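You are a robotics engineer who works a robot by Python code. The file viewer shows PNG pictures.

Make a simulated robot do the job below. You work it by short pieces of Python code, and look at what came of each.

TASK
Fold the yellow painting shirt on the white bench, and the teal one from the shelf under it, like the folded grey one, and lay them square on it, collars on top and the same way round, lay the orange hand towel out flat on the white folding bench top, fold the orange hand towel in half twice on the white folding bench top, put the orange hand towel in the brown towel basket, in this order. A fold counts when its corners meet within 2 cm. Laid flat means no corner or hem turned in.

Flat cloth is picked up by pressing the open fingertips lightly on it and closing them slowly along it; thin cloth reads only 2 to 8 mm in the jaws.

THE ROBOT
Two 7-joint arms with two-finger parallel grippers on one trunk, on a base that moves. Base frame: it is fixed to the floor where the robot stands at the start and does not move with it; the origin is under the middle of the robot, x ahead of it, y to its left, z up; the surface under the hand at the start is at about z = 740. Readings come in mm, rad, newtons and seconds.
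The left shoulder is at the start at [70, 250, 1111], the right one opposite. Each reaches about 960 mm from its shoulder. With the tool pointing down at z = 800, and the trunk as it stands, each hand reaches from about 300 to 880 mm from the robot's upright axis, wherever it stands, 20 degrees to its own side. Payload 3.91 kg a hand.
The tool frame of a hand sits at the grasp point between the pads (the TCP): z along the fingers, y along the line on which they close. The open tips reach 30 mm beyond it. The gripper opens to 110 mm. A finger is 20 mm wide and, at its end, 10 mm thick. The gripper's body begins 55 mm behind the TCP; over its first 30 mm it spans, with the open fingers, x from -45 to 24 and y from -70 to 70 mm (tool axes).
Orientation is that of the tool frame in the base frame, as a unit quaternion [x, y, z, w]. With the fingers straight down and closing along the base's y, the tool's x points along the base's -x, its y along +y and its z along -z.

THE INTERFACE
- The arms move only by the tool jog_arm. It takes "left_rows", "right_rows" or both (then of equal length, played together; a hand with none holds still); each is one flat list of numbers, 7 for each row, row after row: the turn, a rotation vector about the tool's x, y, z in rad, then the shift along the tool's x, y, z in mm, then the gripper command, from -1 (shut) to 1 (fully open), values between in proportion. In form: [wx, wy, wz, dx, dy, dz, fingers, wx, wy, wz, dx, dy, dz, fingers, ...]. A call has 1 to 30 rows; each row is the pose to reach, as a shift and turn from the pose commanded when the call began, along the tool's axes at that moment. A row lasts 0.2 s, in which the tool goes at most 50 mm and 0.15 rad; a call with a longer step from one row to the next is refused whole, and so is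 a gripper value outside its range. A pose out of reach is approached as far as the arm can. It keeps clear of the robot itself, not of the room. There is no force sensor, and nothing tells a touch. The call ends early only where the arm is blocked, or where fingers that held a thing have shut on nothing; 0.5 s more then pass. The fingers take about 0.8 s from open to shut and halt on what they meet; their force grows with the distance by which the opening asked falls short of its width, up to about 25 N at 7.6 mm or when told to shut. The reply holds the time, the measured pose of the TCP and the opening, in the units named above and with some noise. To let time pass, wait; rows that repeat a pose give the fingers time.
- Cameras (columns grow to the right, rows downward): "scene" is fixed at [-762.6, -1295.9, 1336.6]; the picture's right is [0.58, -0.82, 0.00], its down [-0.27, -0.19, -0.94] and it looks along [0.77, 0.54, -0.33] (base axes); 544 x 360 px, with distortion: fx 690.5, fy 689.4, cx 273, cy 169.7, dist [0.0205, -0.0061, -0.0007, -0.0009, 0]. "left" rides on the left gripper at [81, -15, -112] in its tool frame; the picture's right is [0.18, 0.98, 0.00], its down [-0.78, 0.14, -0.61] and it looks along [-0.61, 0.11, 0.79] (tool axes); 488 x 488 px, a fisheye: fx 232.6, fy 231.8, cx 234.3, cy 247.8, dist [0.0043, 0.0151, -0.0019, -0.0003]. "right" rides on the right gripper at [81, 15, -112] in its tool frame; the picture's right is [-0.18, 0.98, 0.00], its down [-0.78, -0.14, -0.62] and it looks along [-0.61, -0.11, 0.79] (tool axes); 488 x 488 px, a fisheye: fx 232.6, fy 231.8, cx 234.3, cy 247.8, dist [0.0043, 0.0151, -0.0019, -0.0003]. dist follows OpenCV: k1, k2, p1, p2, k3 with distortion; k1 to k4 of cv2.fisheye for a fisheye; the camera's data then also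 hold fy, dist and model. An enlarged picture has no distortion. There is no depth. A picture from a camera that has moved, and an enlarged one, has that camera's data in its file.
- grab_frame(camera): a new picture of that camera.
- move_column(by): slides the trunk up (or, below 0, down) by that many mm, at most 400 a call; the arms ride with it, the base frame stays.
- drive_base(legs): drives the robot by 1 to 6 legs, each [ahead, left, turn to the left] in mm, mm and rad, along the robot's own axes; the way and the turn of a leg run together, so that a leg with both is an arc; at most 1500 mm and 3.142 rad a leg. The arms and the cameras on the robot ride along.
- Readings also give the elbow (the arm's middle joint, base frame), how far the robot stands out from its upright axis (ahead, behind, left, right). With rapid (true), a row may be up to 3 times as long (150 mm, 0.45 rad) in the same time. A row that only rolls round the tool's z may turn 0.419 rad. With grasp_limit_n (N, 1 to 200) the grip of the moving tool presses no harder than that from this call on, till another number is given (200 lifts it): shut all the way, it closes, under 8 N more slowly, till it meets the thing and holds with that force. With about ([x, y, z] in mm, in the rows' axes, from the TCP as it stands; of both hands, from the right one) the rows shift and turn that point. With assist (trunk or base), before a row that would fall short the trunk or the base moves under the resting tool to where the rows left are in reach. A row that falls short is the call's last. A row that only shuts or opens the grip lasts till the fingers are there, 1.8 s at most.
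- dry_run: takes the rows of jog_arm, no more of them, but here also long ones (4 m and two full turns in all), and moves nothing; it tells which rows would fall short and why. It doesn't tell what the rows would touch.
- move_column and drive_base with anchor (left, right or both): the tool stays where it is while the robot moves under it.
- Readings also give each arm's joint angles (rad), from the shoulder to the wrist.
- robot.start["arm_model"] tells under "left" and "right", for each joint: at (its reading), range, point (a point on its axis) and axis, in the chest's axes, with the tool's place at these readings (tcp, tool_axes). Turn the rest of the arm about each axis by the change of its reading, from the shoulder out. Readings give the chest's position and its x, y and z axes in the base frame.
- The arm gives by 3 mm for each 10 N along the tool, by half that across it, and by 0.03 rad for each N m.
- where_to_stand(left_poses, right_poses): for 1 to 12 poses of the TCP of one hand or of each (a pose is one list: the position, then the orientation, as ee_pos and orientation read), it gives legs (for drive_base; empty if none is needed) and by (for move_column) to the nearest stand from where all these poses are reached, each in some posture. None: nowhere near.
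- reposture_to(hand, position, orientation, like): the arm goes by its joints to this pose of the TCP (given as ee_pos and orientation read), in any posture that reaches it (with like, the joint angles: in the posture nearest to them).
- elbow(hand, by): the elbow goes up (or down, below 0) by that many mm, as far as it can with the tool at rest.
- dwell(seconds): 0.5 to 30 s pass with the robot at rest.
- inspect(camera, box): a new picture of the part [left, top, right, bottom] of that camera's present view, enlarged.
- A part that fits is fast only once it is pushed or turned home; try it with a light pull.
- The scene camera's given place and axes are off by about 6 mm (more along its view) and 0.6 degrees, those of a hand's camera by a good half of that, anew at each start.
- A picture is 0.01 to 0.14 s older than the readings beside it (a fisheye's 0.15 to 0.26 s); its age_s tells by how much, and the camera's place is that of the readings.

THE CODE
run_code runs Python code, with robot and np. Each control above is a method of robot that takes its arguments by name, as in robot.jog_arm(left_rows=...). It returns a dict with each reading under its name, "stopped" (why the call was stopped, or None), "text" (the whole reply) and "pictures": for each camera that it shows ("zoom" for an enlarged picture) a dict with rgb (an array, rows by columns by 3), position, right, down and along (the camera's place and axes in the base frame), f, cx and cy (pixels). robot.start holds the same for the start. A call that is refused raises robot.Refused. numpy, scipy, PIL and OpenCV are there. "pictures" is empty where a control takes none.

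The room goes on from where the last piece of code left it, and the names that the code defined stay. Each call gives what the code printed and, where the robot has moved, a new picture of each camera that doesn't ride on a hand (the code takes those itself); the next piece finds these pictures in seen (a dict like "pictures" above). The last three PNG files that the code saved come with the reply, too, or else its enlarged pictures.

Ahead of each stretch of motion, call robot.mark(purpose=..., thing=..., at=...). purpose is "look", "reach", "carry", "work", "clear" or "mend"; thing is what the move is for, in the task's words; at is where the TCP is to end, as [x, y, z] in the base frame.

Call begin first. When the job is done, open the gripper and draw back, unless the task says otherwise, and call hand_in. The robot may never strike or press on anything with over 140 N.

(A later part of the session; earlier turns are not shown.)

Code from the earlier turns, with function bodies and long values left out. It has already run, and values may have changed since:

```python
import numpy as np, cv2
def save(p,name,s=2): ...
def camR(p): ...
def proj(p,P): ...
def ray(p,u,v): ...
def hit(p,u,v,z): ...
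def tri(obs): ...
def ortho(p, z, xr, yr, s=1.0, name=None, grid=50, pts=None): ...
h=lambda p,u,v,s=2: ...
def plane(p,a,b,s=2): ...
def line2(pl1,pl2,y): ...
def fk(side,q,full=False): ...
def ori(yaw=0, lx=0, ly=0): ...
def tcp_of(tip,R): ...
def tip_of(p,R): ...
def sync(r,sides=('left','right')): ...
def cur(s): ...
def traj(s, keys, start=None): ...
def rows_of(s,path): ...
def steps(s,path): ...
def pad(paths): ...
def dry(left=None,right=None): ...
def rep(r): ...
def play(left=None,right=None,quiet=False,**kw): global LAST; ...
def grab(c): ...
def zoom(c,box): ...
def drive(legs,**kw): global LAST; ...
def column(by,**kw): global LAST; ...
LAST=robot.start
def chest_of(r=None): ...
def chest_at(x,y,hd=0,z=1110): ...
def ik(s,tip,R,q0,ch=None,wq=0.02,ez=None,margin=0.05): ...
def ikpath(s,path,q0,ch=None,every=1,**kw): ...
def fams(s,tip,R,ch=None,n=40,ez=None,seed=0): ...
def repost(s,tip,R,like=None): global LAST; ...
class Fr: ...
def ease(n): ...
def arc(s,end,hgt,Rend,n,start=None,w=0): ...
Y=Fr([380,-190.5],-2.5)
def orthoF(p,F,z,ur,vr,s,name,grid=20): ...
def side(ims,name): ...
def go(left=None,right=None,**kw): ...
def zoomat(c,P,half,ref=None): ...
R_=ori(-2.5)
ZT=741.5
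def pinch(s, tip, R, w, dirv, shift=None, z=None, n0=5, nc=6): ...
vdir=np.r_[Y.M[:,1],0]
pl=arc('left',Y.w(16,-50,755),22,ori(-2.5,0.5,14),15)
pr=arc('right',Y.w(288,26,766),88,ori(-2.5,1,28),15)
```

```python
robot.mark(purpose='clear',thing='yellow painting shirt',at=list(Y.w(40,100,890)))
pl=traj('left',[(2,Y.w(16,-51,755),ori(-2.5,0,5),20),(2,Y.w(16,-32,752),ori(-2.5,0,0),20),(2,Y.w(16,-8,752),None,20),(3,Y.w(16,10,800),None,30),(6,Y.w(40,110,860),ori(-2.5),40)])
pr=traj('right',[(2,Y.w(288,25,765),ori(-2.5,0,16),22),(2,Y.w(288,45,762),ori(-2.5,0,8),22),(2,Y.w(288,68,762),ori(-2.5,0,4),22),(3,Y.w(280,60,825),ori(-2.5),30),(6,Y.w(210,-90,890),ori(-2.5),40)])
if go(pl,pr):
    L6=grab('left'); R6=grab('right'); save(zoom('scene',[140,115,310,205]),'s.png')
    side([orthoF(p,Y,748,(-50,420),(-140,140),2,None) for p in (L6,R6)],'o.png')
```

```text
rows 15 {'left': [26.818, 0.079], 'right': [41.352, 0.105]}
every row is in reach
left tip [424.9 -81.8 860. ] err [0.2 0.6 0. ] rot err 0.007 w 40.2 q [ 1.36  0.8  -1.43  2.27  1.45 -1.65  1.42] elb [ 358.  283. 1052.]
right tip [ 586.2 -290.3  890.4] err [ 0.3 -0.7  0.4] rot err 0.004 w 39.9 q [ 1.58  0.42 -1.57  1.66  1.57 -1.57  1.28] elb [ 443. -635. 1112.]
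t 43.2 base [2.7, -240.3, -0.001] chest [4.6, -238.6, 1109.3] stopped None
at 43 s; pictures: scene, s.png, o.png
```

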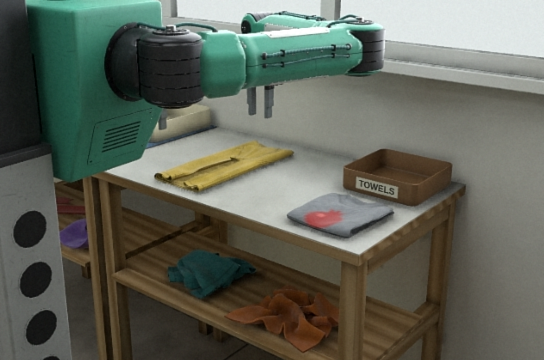

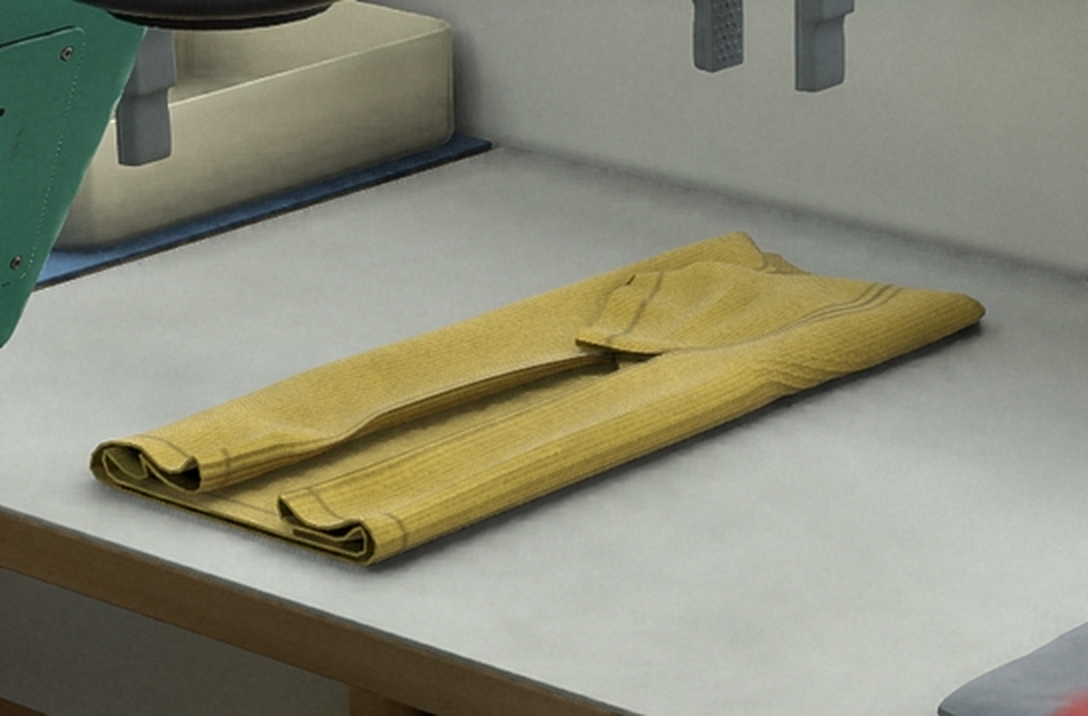

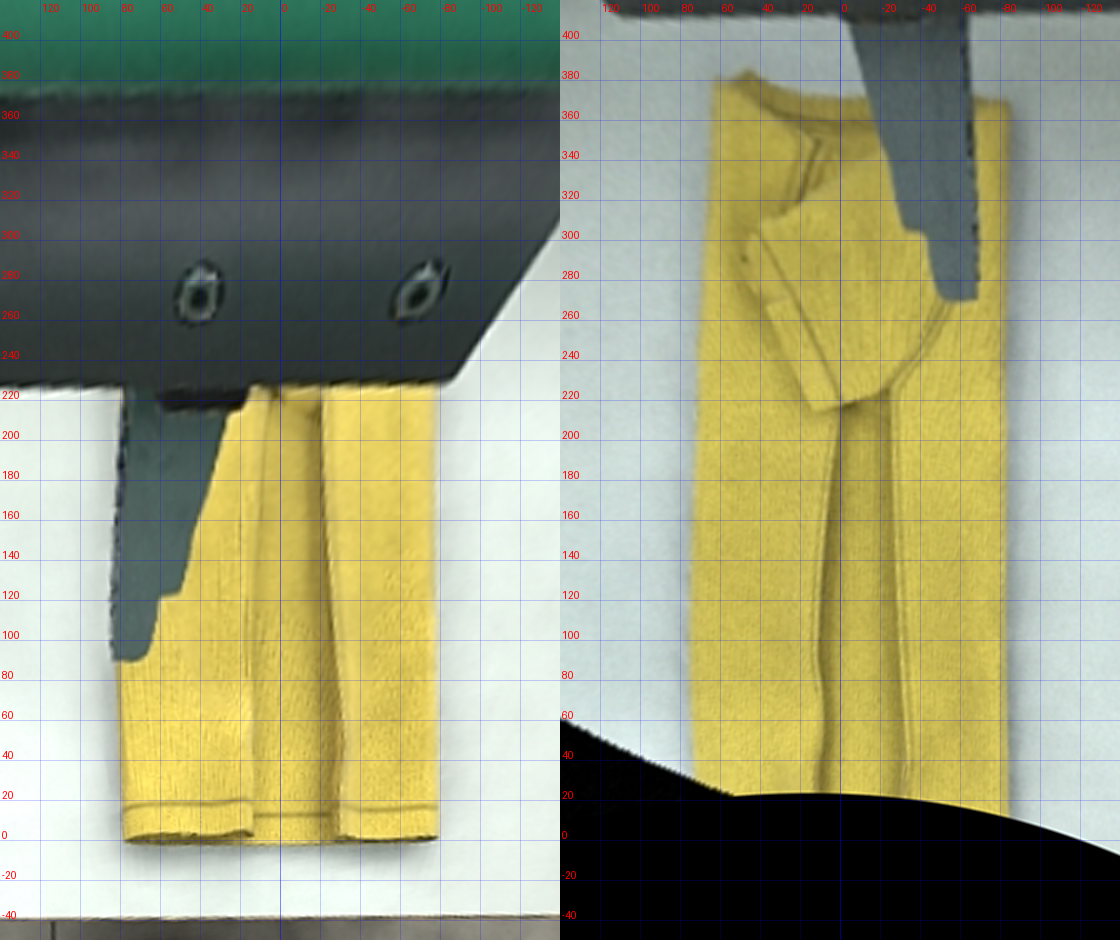

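```python
ch=chest_at(-227,-240)
qL=LAST['left_joint angles']; qR=LAST['right_joint angles']
for s,q,sg in (('left',qL,1),('right',qR,-1)):
    print(s)
    keys=[(Y.w(30,sg*80,820),ori(-2.5-45*sg,0,3*sg)),(Y.w(12,sg*55,742),ori(-2.5-90*sg,0,7*sg)),(Y.w(-170,sg*55,890),ori(-2.5-90*sg,-20,7*sg)),(Y.w(-70,sg*55,905),ori(-2.5-90*sg,0,7*sg)),(Y.w(72,sg*55,768),ori(-2.5-90*sg,15,7*sg))]
    q=ikpath(s,[(a,b,0) for a,b in keys],q,ch)
    if s=='right':
        keys=[(Y.w(60,-40,860),ori(87.5,-10,0)),(Y.w(-120,0,850),ori(87.5,-50,0)),(Y.w(-130,0,745),ori(87.5,-85,0)),(Y.w(-45,0,745),ori(87.5,-85,0)),(Y.w(-45,0,850),ori(87.5,-50,0)),(Y.w(0,-50,990),ori(87.5,-10,0))]
        keys+=[(np.array([400,-300-k*80,990]),ori(87.5+sg2*45*(k+1),-5,0)) for sg2 in (1,) for k in range(4)]
        keys+=[(np.array([450,-610,930]),ori(267.5,-35,0)),(np.array([395,-610,780]),ori(267.5,-62,0))]
        ikpath(s,[(a,b,0) for a,b in keys],q,ch)
```

```text
left
0 [ 413. -112.  820.] [ 1.38  0.52 -1.47  1.51  1.44 -1.52  0.15] e 0.0 0.000 elb [ 190.  195. 1045.] wr [ 413. -100. 1040.]
1 [ 394. -136.  742.] [ 1.28  0.51 -1.54  1.51  1.39 -1.35 -0.61] e 0.0 0.000 elb [ 183.  191. 1010.] wr [ 394. -109.  960.]
2 [ 213. -128.  890.] [ 1.39  0.74 -1.43  2.39  1.13 -1.58  0.01] e 0.0 0.000 elb [ 144.  267. 1057.] wr [ 138. -102. 1095.]
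3 [ 312. -132.  905.] [ 1.4   0.63 -1.32  1.88  1.52 -1.64 -0.38] e 0.0 0.000 elb [ 171.  230. 1057.] wr [ 312. -106. 1123.]
4 [ 454. -139.  768.] [ 1.29  0.29 -1.38  1.    1.55 -1.64 -0.92] e 0.0 0.000 elb [ 214.  108. 1006.] wr [ 511. -112.  979.]
right
0 [ 406. -272.  820.] [ 1.48  0.34 -1.62  1.43  1.52 -1.43  0.36] e 0.0 0.000 elb [ 222. -602. 1075.] wr [ 407. -283. 1040.]
1 [ 390. -246.  742.] [ 1.37  0.32 -1.68  1.42  1.46 -1.27 -0.41] e 0.0 0.000 elb [ 218. -593. 1034.] wr [ 390. -273.  960.]
2 [ 208. -238.  890.] [ 1.53  0.4  -1.59  2.25  1.16 -1.55  0.33] e 0.0 0.000 elb [ 216. -625. 1097.] wr [ 133. -264. 1095.]
3 [ 308. -242.  905.] [ 1.48  0.4  -1.43  1.78  1.54 -1.57 -0.16] e 0.0 0.000 elb [ 215. -625. 1081.] wr [ 308. -269. 1123.]
4 [ 450. -249.  768.] [ 1.32  0.12 -1.45  0.89  1.6  -1.59 -0.77] e 0.0 0.000 elb [ 228. -517. 1016.] wr [ 506. -275.  979.]
0 [ 438. -233.  860.] [ 1.45  0.24 -1.49  1.39  1.29 -1.53 -0.38] e 0.0 0.000 elb [ 231. -563. 1067.] wr [ 400. -233. 1077.]
1 [ 260. -185.  850.] [ 1.33  0.15 -1.73  2.12  0.45 -1.86  0.36] e 0.0 0.000 elb [ 226. -530. 1013.] wr [  92. -185.  991.]
2 [ 250. -185.  745.] [ 0.97  0.1  -2.06  1.84 -0.54 -1.96  0.38] e 0.0 0.000 elb [ 165. -511.  878.] wr [  31. -185.  764.]
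3 [ 335. -189.  745.] [ 1.04  0.14 -1.99  1.71 -0.47 -1.76  0.42] e 0.0 0.000 elb [ 180. -526.  903.] wr [ 116. -189.  764.]
4 [ 335. -189.  850.] [ 1.19  0.22 -1.54  1.97  0.33 -1.75  0.07] e 0.0 0.000 elb [ 206. -556.  964.] wr [ 167. -189.  991.]
5 [ 378. -240.  990.] [ 1.39  0.22 -1.09  1.6   1.22 -1.96 -0.3 ] e 0.0 0.000 elb [ 229. -559. 1052.] wr [ 340. -240. 1207.]
6 [ 400 -300  990] [ 1.43  0.33 -1.11  1.54  1.33 -1.94 -1.2 ] e 0.0 0.000 elb [ 221. -602. 1066.] wr [ 381. -300. 1209.]
7 [ 400 -380  990] [ 1.43  0.51 -1.12  1.62  1.38 -1.91 -2.07] e 0.0 0.000 elb [ 195. -669. 1072.] wr [ 381. -380. 1209.]
8 [ 400 -460  990] [ 1.64  0.73 -1.42  1.66  1.57 -1.71 -2.95] e 0.6 0.005 elb [ 150. -740. 1137.] wr [ 380. -459. 1209.]
9 [ 400 -540  990] [ 2.38  0.67 -2.52  2.05  1.33 -0.93 -2.95] e 53.1 0.610 elb [  71. -727. 1334.] wr [ 273. -477. 1148.]
10 [ 450 -610  930] [ 2.18  0.91 -2.52  1.97  0.71 -0.77 -2.95] e 26.1 0.306 elb [  56. -797. 1245.] wr [ 289. -574. 1063.]
11 [ 395 -610  780] [ 1.72  1.09 -2.46  2.02 -0.23 -0.85 -2.57] e 0.0 0.000 elb [  37. -836. 1127.] wr [ 201. -610.  883.]
at 43 s; pictures: none, as the robot has not moved
```

```python
robot.mark(purpose='reach',thing='yellow painting shirt',at=list(Y.w(12,55,810)))
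r=drive([[-230,0,0]],anchor='left')
RL=ori(-92.5,0.3,6); RR=ori(87.5,-0.3,-6)
pl=traj('left',[(12,Y.w(11,56,782),RL,38)]); pr=traj('right',[(12,Y.w(11,-57,782),RR,38)])
if go(pl,pr):
    L7=grab('left'); R7=grab('right'); save(zoom('scene',[120,105,330,215]),'s.png')
    side([orthoF(p,Y,744,(-70,200),(-140,140),2,None) for p in (L7,R7)],'o.png')
```

```text
left tip [424.6 -82.6 860.1] err [0. 0. 0.] rot err 0.000 w 40.2 q [ 1.42  0.56 -1.41  1.52  1.44 -1.63  0.9 ] elb [ 186.  206. 1059.]
right tip [ 355.9 -290.7  890.3] err [0. 0. 0.] rot err 0.000 w 39.9 q [ 1.58  0.42 -1.57  1.66  1.57 -1.57  1.29] elb [ 212. -635. 1112.]
t 48.3 base [-228.3, -239.6, -0.005] chest [-225.0, -238.6, 1108.6] stopped None
rows 12 {'left': [12.14, 0.131], 'right': [14.894, 0.131]}
every row is in reach
left tip [ 393.4 -134.9  782.3] err [-0.1  0.1  0.3] rot err 0.004 w 37.2 q [ 1.32  0.53 -1.48  1.57  1.41 -1.44 -0.58] elb [ 185.  196. 1024.]
right tip [ 387.7 -247.4  782.1] err [-0.9  0.5  0.1] rot err 0.003 w 39.9 q [ 1.43  0.33 -1.64  1.49  1.48 -1.34 -0.37] elb [ 220. -601. 1053.]
t 51.9 base [-228.2, -239.6, -0.005] chest [-225.0, -238.6, 1109.0] stopped None
at 52 s; pictures: scene, s.png, o.png
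```

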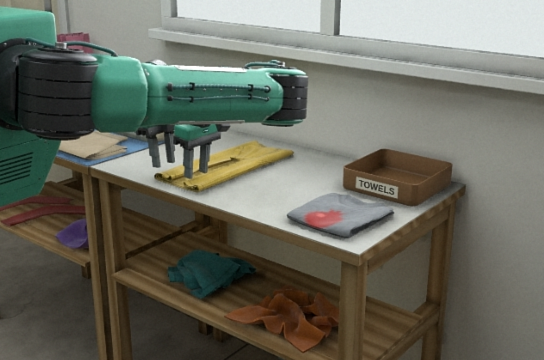

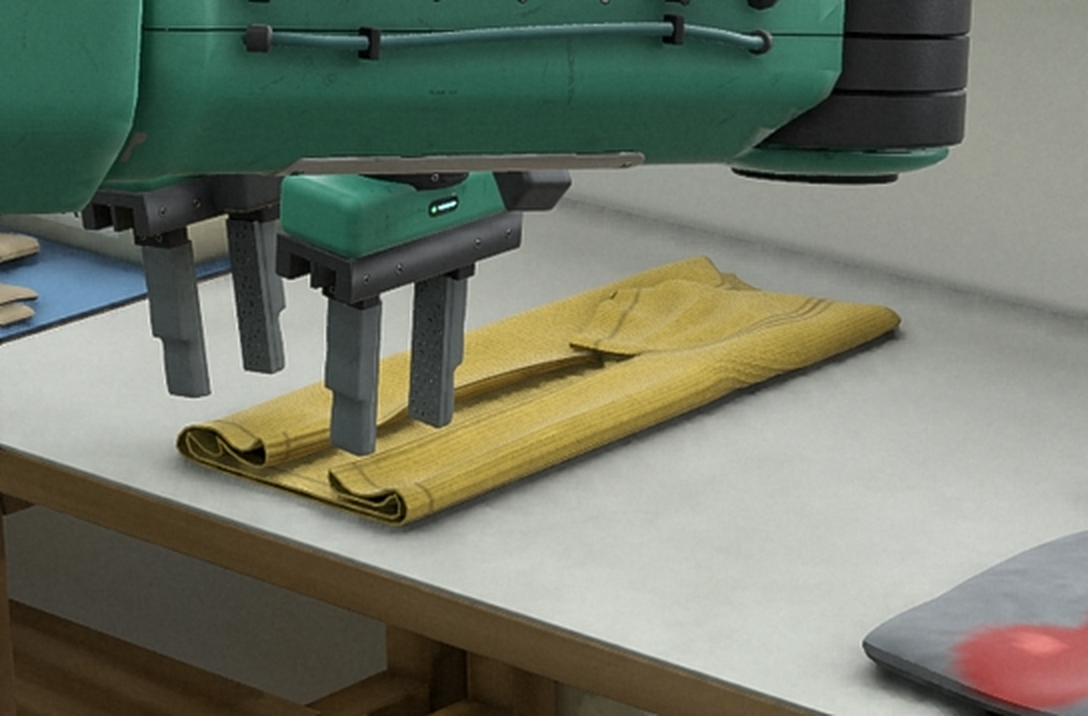

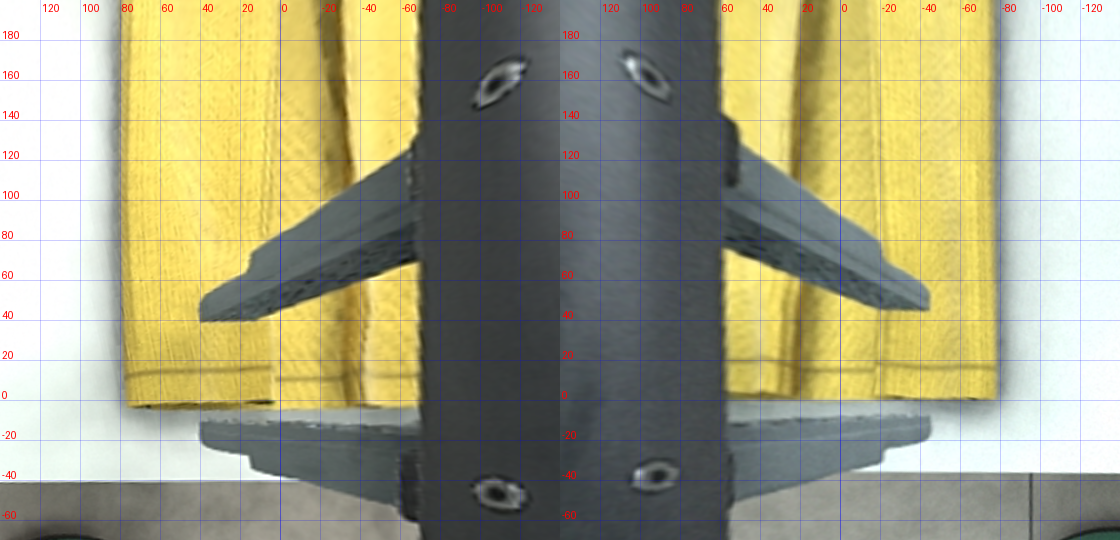

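```python
udir=np.r_[Y.M[:,0],0]
RL=ori(-92.5,-7,5); RR=ori(87.5,-7,-5)
robot.mark(purpose='work',thing='yellow painting shirt',at=list(Y.w(26,55,773)))
pl=pinch('left',Y.w(10,55,0),RL,40,udir,z=743); pr=pinch('right',Y.w(13,-56,0),RR,40,udir,z=743)
if go(pl,pr):
    save(zoom('left',[140,130,340,300]),'l.png',1.4); save(zoom('right',[140,130,340,300]),'r.png',1.4); save(zoomat('scene',Y.w(20,0,760),50),'s.png')
```

```text
rows 13 {'left': [12.726, 0.043], 'right': [12.603, 0.039]}
every row is in reach
left tip [ 408.8 -136.7  746.5] err [-0.5  0.   3.5] rot err 0.007 w 3.9 q [ 1.29  0.53 -1.54  1.58  1.25 -1.32 -0.54] elb [ 182.  194. 1010.]
right tip [ 406.8 -246.7  746.8] err [-0.7  1.   3.8] rot err 0.003 w 4.5 q [ 1.39  0.31 -1.68  1.47  1.32 -1.26 -0.33] elb [ 219. -594. 1037.]
t 55.5 base [-228.2, -239.6, -0.005] chest [-226.9, -238.8, 1107.8] stopped None
at 55 s; pictures: scene, l.png, r.png, s.png
```

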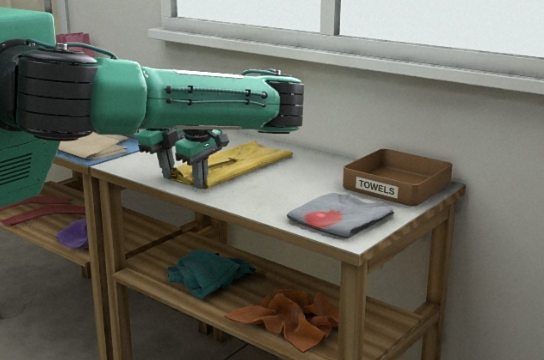

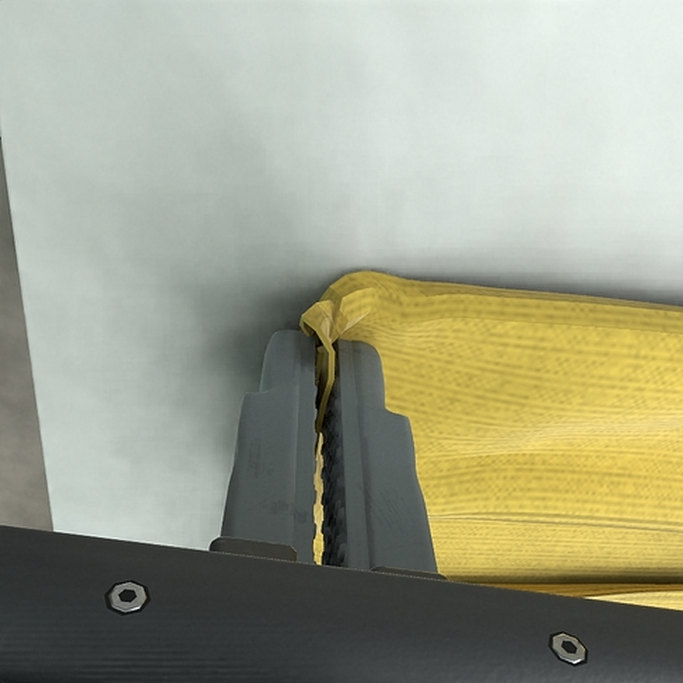

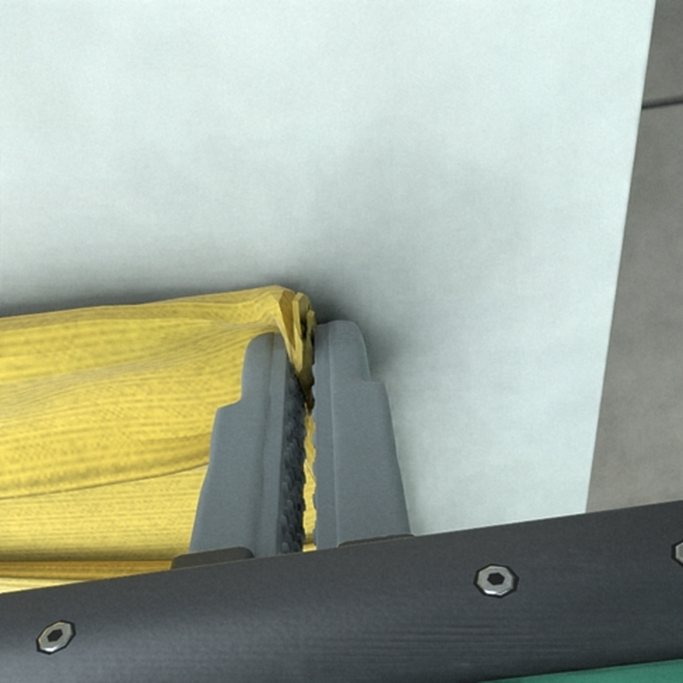

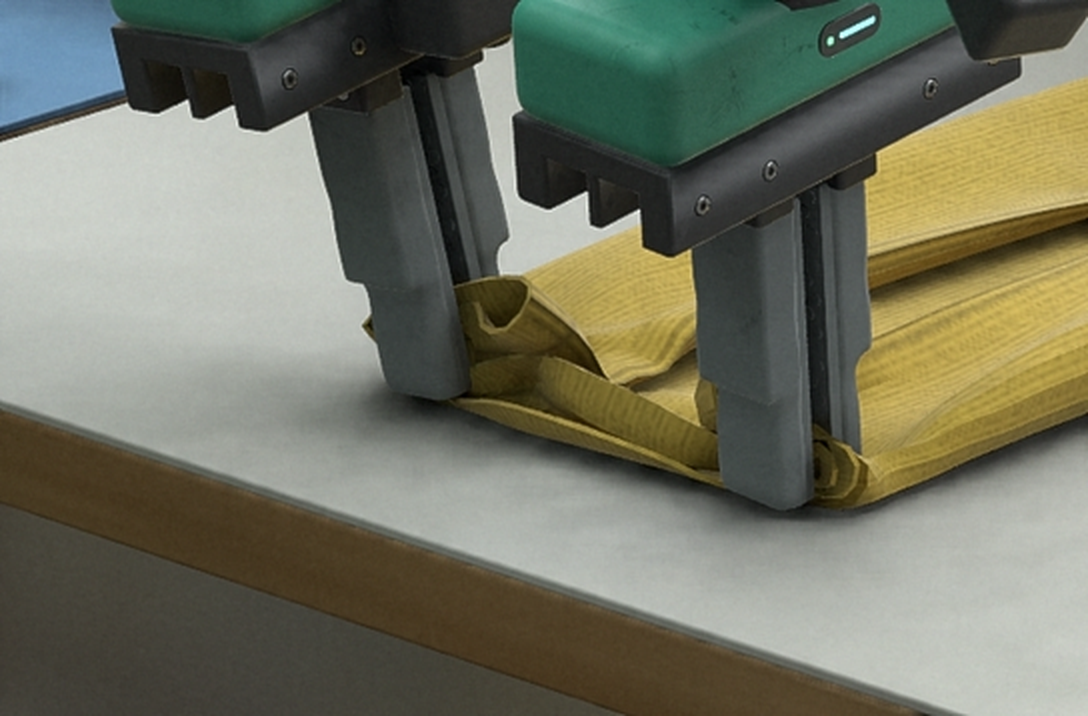

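```python
robot.mark(purpose='work',thing='yellow painting shirt',at=list(Y.w(-165,55,910)))
def both(keys,dv=(55,-56),du=(-1.5,1.5),F=None,out=6):
    F=F or Y; res=[]
    for s,sg,v,d in (('left',1,dv[0],du[0]),('right',-1,dv[1],du[1])):
        res.append(traj(s,[(n,F.w(u+d,v,z),ori(F.deg-90*sg,lx,out*sg),w) for n,u,z,lx,w in keys]))
    return res
pl,pr=both([(3,5,768,-12,0),(6,-85,825,-22,0),(6,-160,880,-25,0)])
if go(pl,pr):
    L8=grab('left'); R8=grab('right'); S8=zoom('scene',[60,90,290,220]); save(S8,'s.png'); save(L8,'l.png',1.5)
    side([orthoF(p,Y,745,(-100,250),(-140,140),1.6,None) for p in (L8,R8,S8)],'o.png')
```

```text
rows 15 {'left': [20.571, 0.03], 'right': [20.571, 0.03]}
every row is in reach
left tip [ 221.  -127.8  880.5] err [-0.1  0.7  0.5] rot err 0.004 w 3.6 q [ 1.4   0.73 -1.49  2.42  1.01 -1.59  0.05] elb [ 148.  262. 1056.]
right tip [ 218.5 -238.5  880.5] err [-0.7  1.1  0.5] rot err 0.004 w 3.9 q [ 1.58  0.37 -1.67  2.26  1.07 -1.54  0.39] elb [ 219. -617. 1110.]
t 58.9 base [-228.2, -239.6, -0.005] chest [-226.3, -238.6, 1108.3] stopped None
at 59 s; pictures: scene, s.png, l.png, o.png
```

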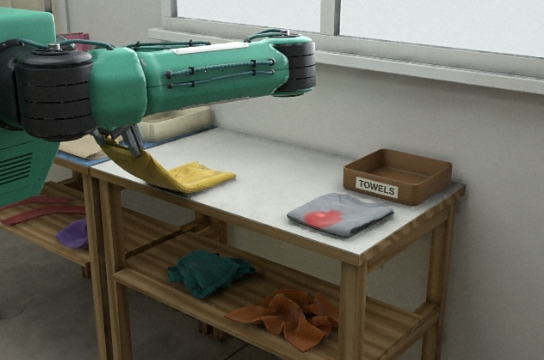

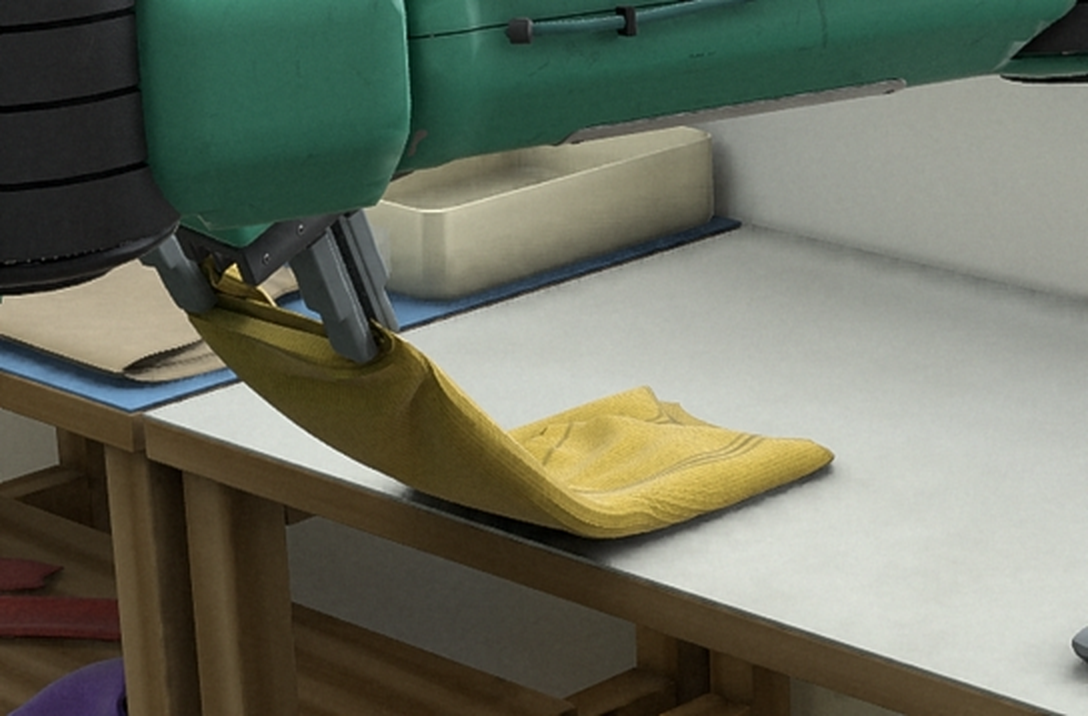

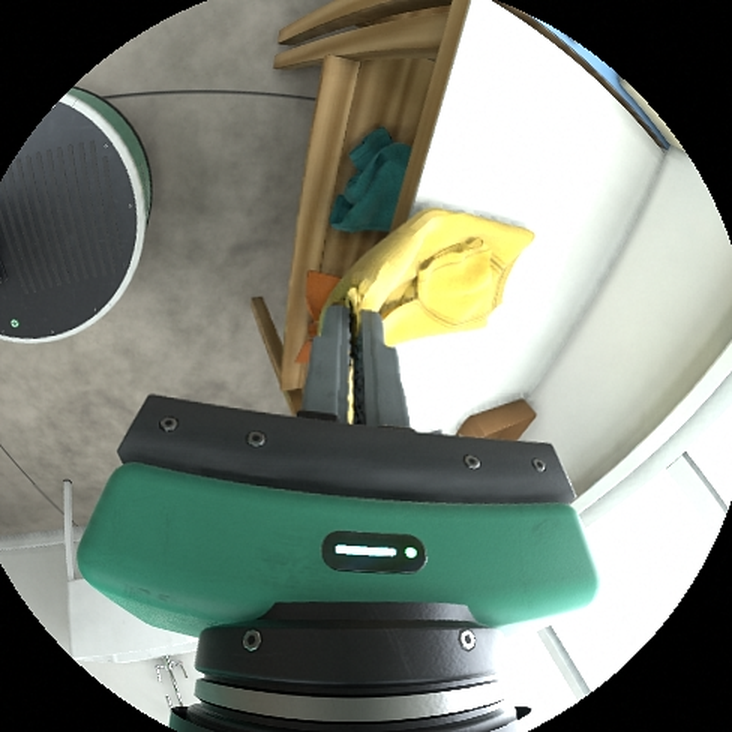

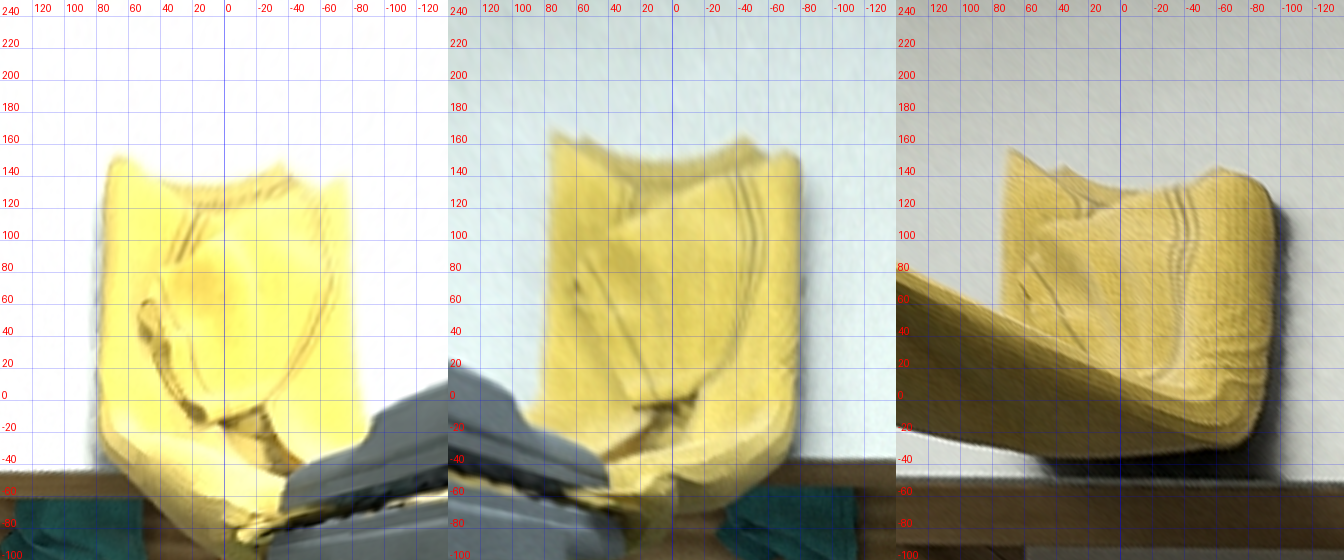

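```python
robot.mark(purpose='work',thing='yellow painting shirt',at=list(Y.w(55,55,825)))
pl,pr=both([(4,-203,876,-25,0),(4,-140,900,-15,0),(3,-70,905,-4,0),(3,-5,880,7,0),(5,52,800,16,0)])
if go(pl,pr):
    L8=grab('left'); R8=grab('right'); S8=zoom('scene',[110,120,270,220]); save(S8,'s.png'); save(L8,'l.png',1.5)
    side([orthoF(p,Y,748,(-110,170),(-140,140),2,None) for p in (L8,R8)],'o.png')
```

```text
rows 19 {'left': [26.643, 0.064], 'right': [26.643, 0.064]}
left hand would fall short: row 4 (row 4: joint 4 at its end (1 is at the shoulder); short by 8.0 mm and 0.0 rad; another posture of the arm reaches the last pose; with assist the robot looks for a place from which the rows are in reach)
NOT RUN
at 59 s; pictures: scene
```

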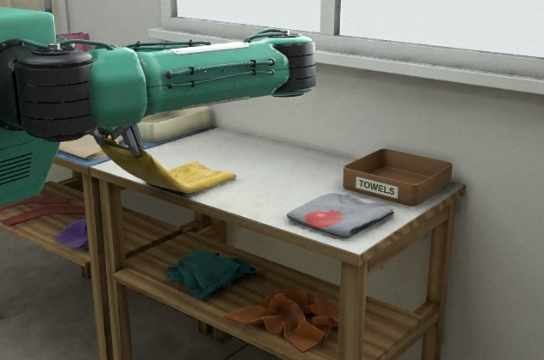

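```python
pl,pr=both([(4,-205,872,-14,0),(4,-140,900,-9,0),(3,-70,905,-2,0),(3,-5,880,7,0),(5,52,800,16,0)])
if go(pl,pr):
    L8=grab('left'); R8=grab('right'); S8=zoom('scene',[110,120,270,220]); save(S8,'s.png'); save(L8,'l.png',1.5)
    side([orthoF(p,Y,748,(-110,170),(-140,140),2,None) for p in (L8,R8)],'o.png')
```

```text
rows 19 {'left': [26.461, 0.052], 'right': [26.461, 0.052]}
every row is in reach
left tip [ 431.7 -137.3  800.4] err [-1.2  0.5  0.4] rot err 0.005 w 3.6 q [ 1.35  0.36 -1.43  1.17  1.63 -1.66 -0.82] elb [ 213.  134. 1029.]
right tip [ 430.2 -247.7  799.9] err [-0.8  1.1 -0.1] rot err 0.005 w 3.9 q [ 1.41  0.18 -1.54  1.04  1.71 -1.59 -0.67] elb [ 231. -540. 1045.]
t 63.1 base [-228.2, -239.6, -0.005] chest [-224.6, -238.8, 1108.3] stopped None
at 63 s; pictures: scene, s.png, l.png, o.png
```

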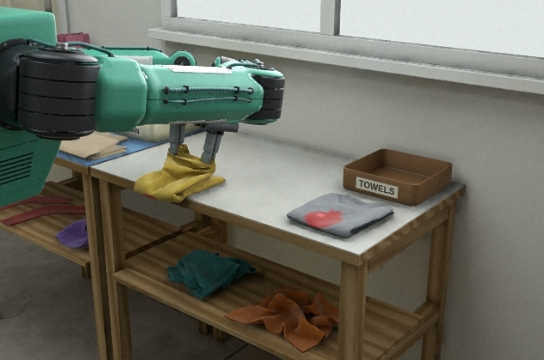

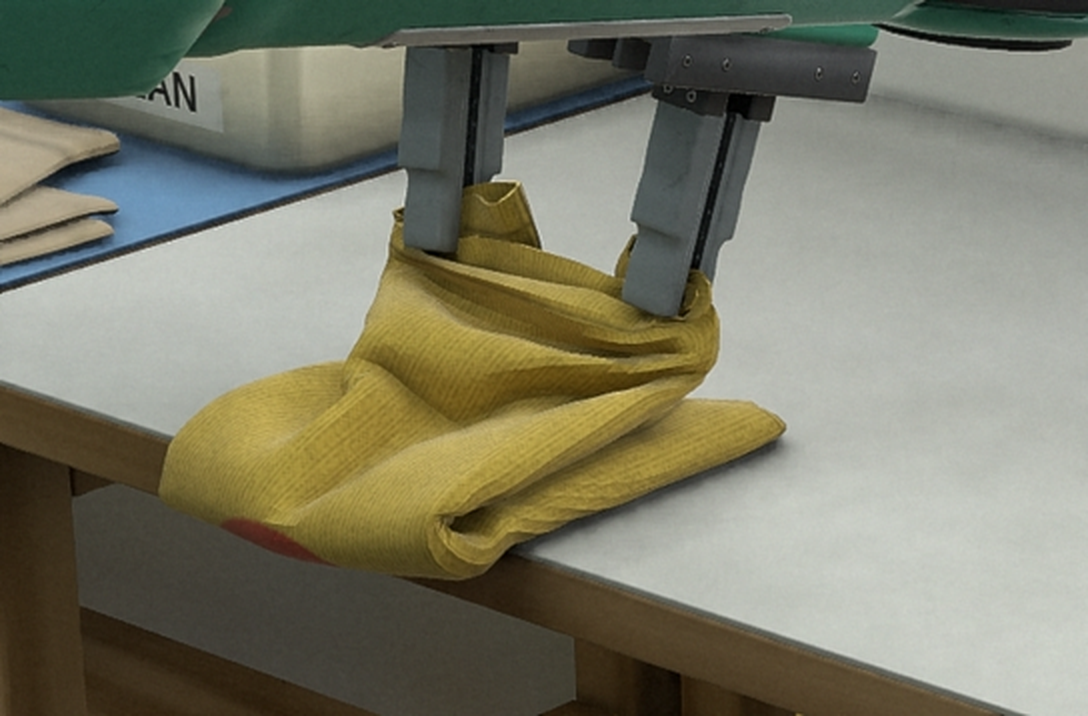

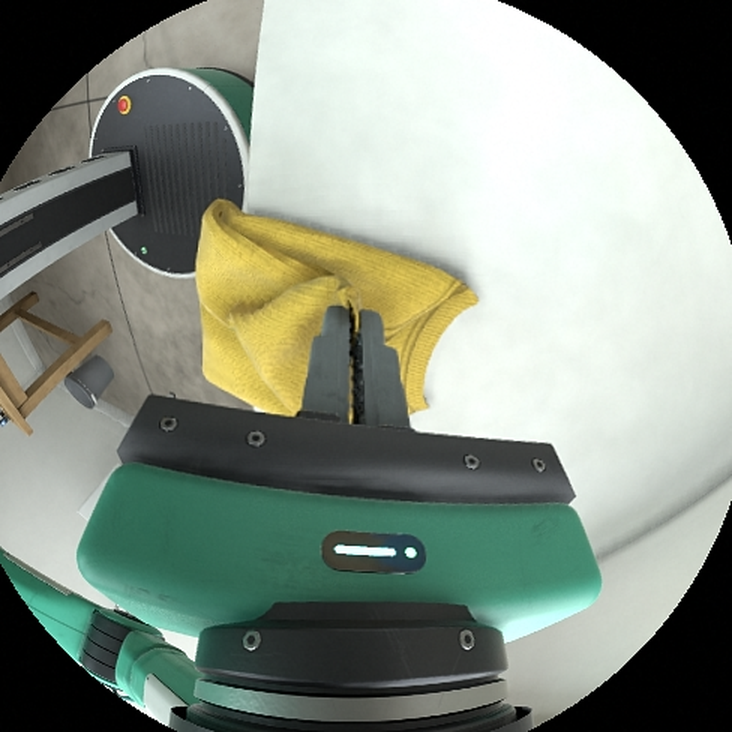

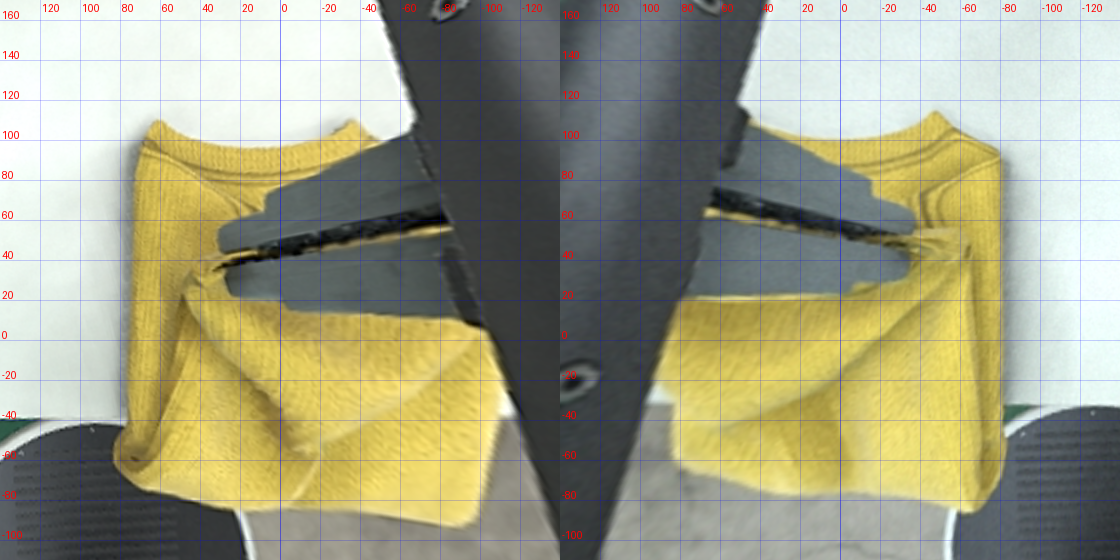

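```python
robot.mark(purpose='work',thing='yellow painting shirt',at=list(Y.w(80,57,792)))
pl,pr=both([(5,76,763,12,0)],dv=(58,-59),du=(-2,2))
if go(pl,pr):
    L8=grab('left'); R8=grab('right'); S8=zoom('scene',[110,120,270,220]); save(S8,'s.png')
    side([orthoF(p,Y,752,(-110,170),(-140,140),2,None) for p in (L8,R8)],'o.png')
```

```text
rows 5 {'left': [12.705, 0.014], 'right': [12.863, 0.014]}
every row is in reach
left tip [ 455.8 -135.1  763.6] err [-0.6  0.6  0.6] rot err 0.006 w 3.6 q [ 1.33  0.34 -1.47  1.09  1.57 -1.57 -0.88] elb [ 214.  123. 1018.]
right tip [ 455.4 -252.   763.3] err [0.  0.8 0.3] rot err 0.004 w 3.9 q [ 1.37  0.14 -1.55  0.95  1.64 -1.52 -0.74] elb [ 230. -528. 1030.]
t 64.5 base [-228.2, -239.6, -0.005] chest [-224.8, -238.9, 1108.6] stopped None
at 65 s; pictures: scene, s.png, o.png
```

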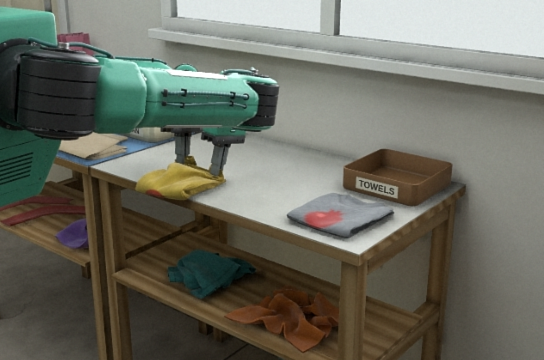

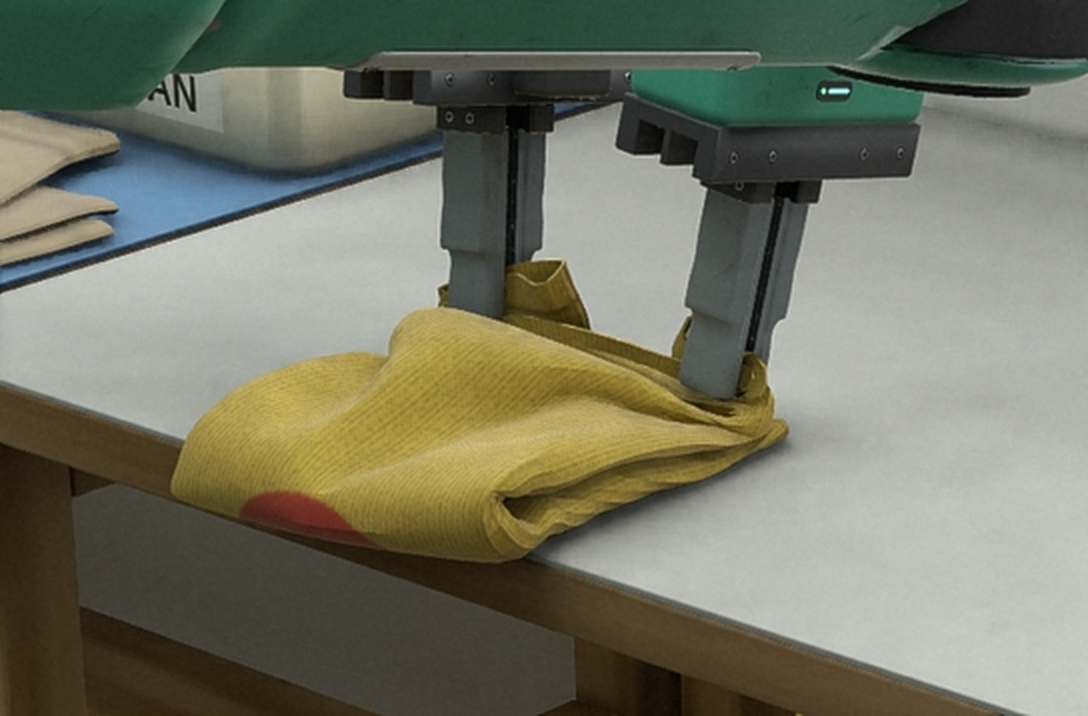

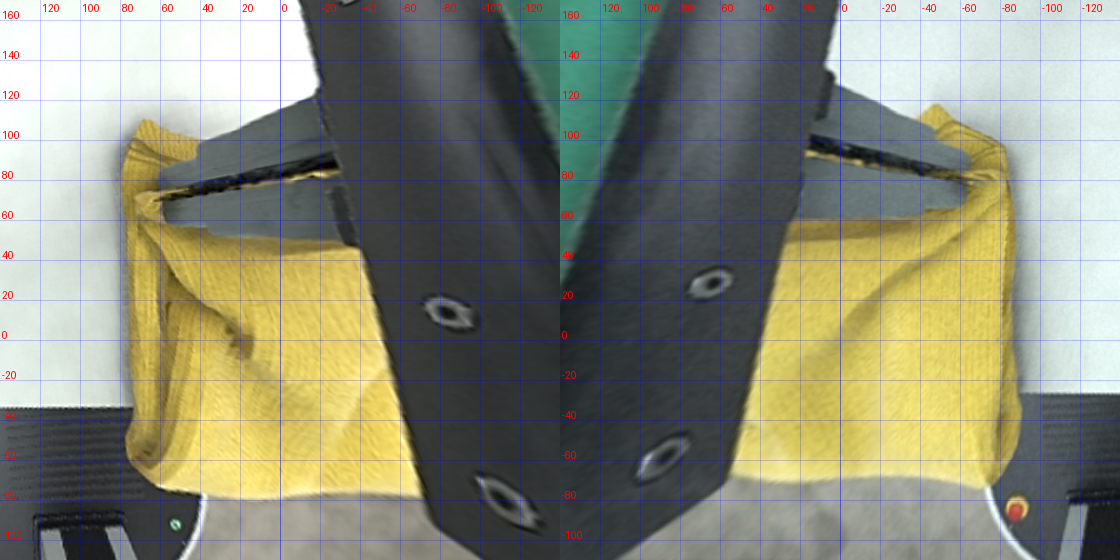

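```python
robot.mark(purpose='clear',thing='yellow painting shirt',at=list(Y.w(110,110,880)))
pl=traj('left',[(2,Y.w(87,60,764),ori(-92.5,10,6),0),(2,Y.w(87,60,763),ori(-92.5,3,6),22),(4,Y.w(128,60,759),ori(-92.5,0,6),22),(3,Y.w(135,70,800),None,26),(5,Y.w(110,150,860),None,30)])
pr=traj('right',[(2,Y.w(84,-60,764),ori(87.5,10,-6),0),(2,Y.w(84,-60,763),ori(87.5,3,-6),22),(4,Y.w(126,-60,759),ori(87.5,0,-6),22),(3,Y.w(130,-68,800),None,26),(5,Y.w(40,-80,860),ori(87.5,-10,-3),50)])
if go(pl,pr):
    L9=grab('left'); R9=grab('right'); S9=zoom('scene',[110,120,270,220]); save(S9,'s.png')
    side([orthoF(p,Y,755,(-110,170),(-140,140),2,None) for p in (L9,R9)],'o.png')
```

```text
rows 16 {'left': [27.815, 0.061], 'right': [31.456, 0.061]}
every row is in reach
left tip [496.1 -44.4 860.7] err [-0.3  1.   0.7] rot err 0.004 w 30.6 q [ 1.45  0.53 -1.43  1.23  1.52 -1.55 -0.93] elb [ 193.  197. 1070.]
right tip [ 416.1 -271.4  860.3] err [-0.3  0.8  0.3] rot err 0.003 w 49.8 q [ 1.54  0.38 -1.61  1.57  1.4  -1.41 -0.32] elb [ 218. -620. 1098.]
t 68.4 base [-228.2, -239.6, -0.005] chest [-224.7, -238.7, 1108.5] stopped None
at 68 s; pictures: scene, s.png, o.png
```

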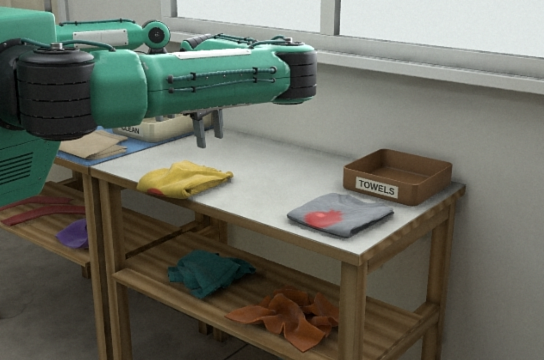

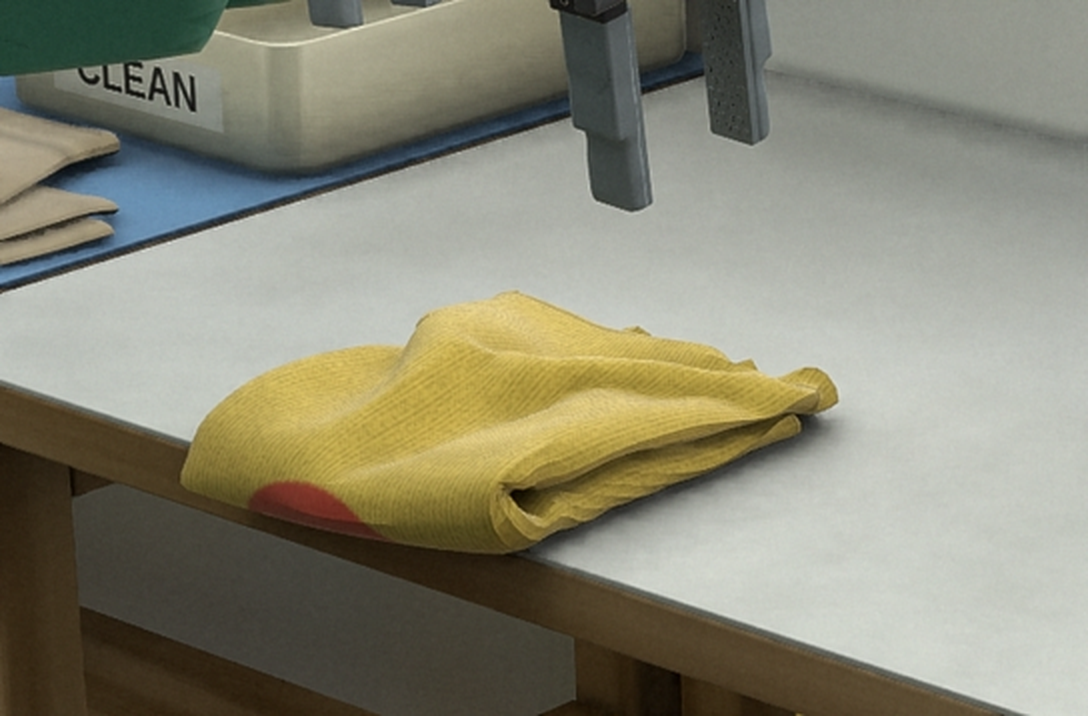

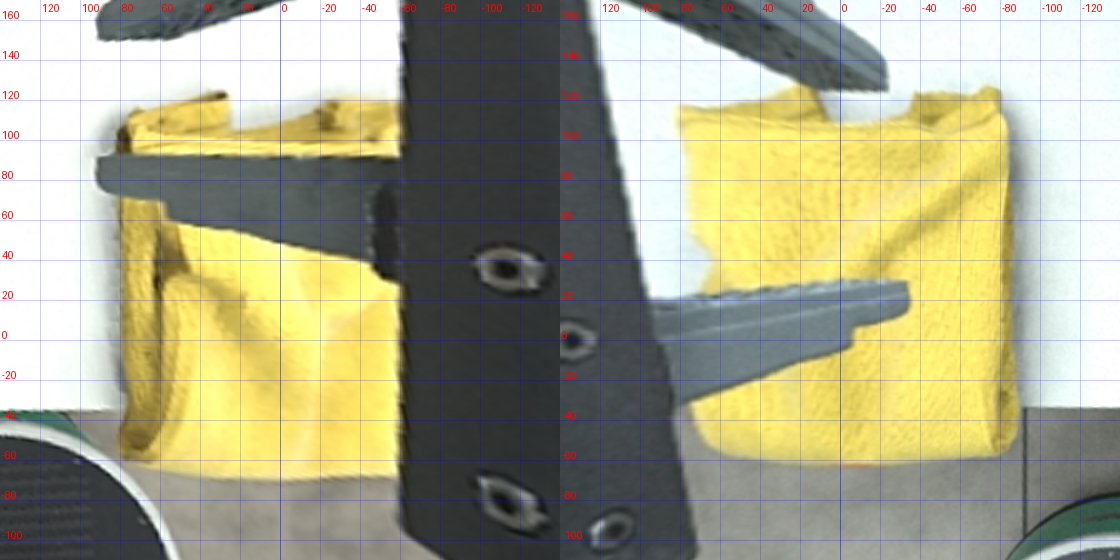

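```python
save(zoomat('left',Y.w(20,60,760),70),'a.png'); save(zoomat('right',Y.w(20,-20,760),85),'b.png')
```

```text
at 68 s; pictures: a.png, b.png
```

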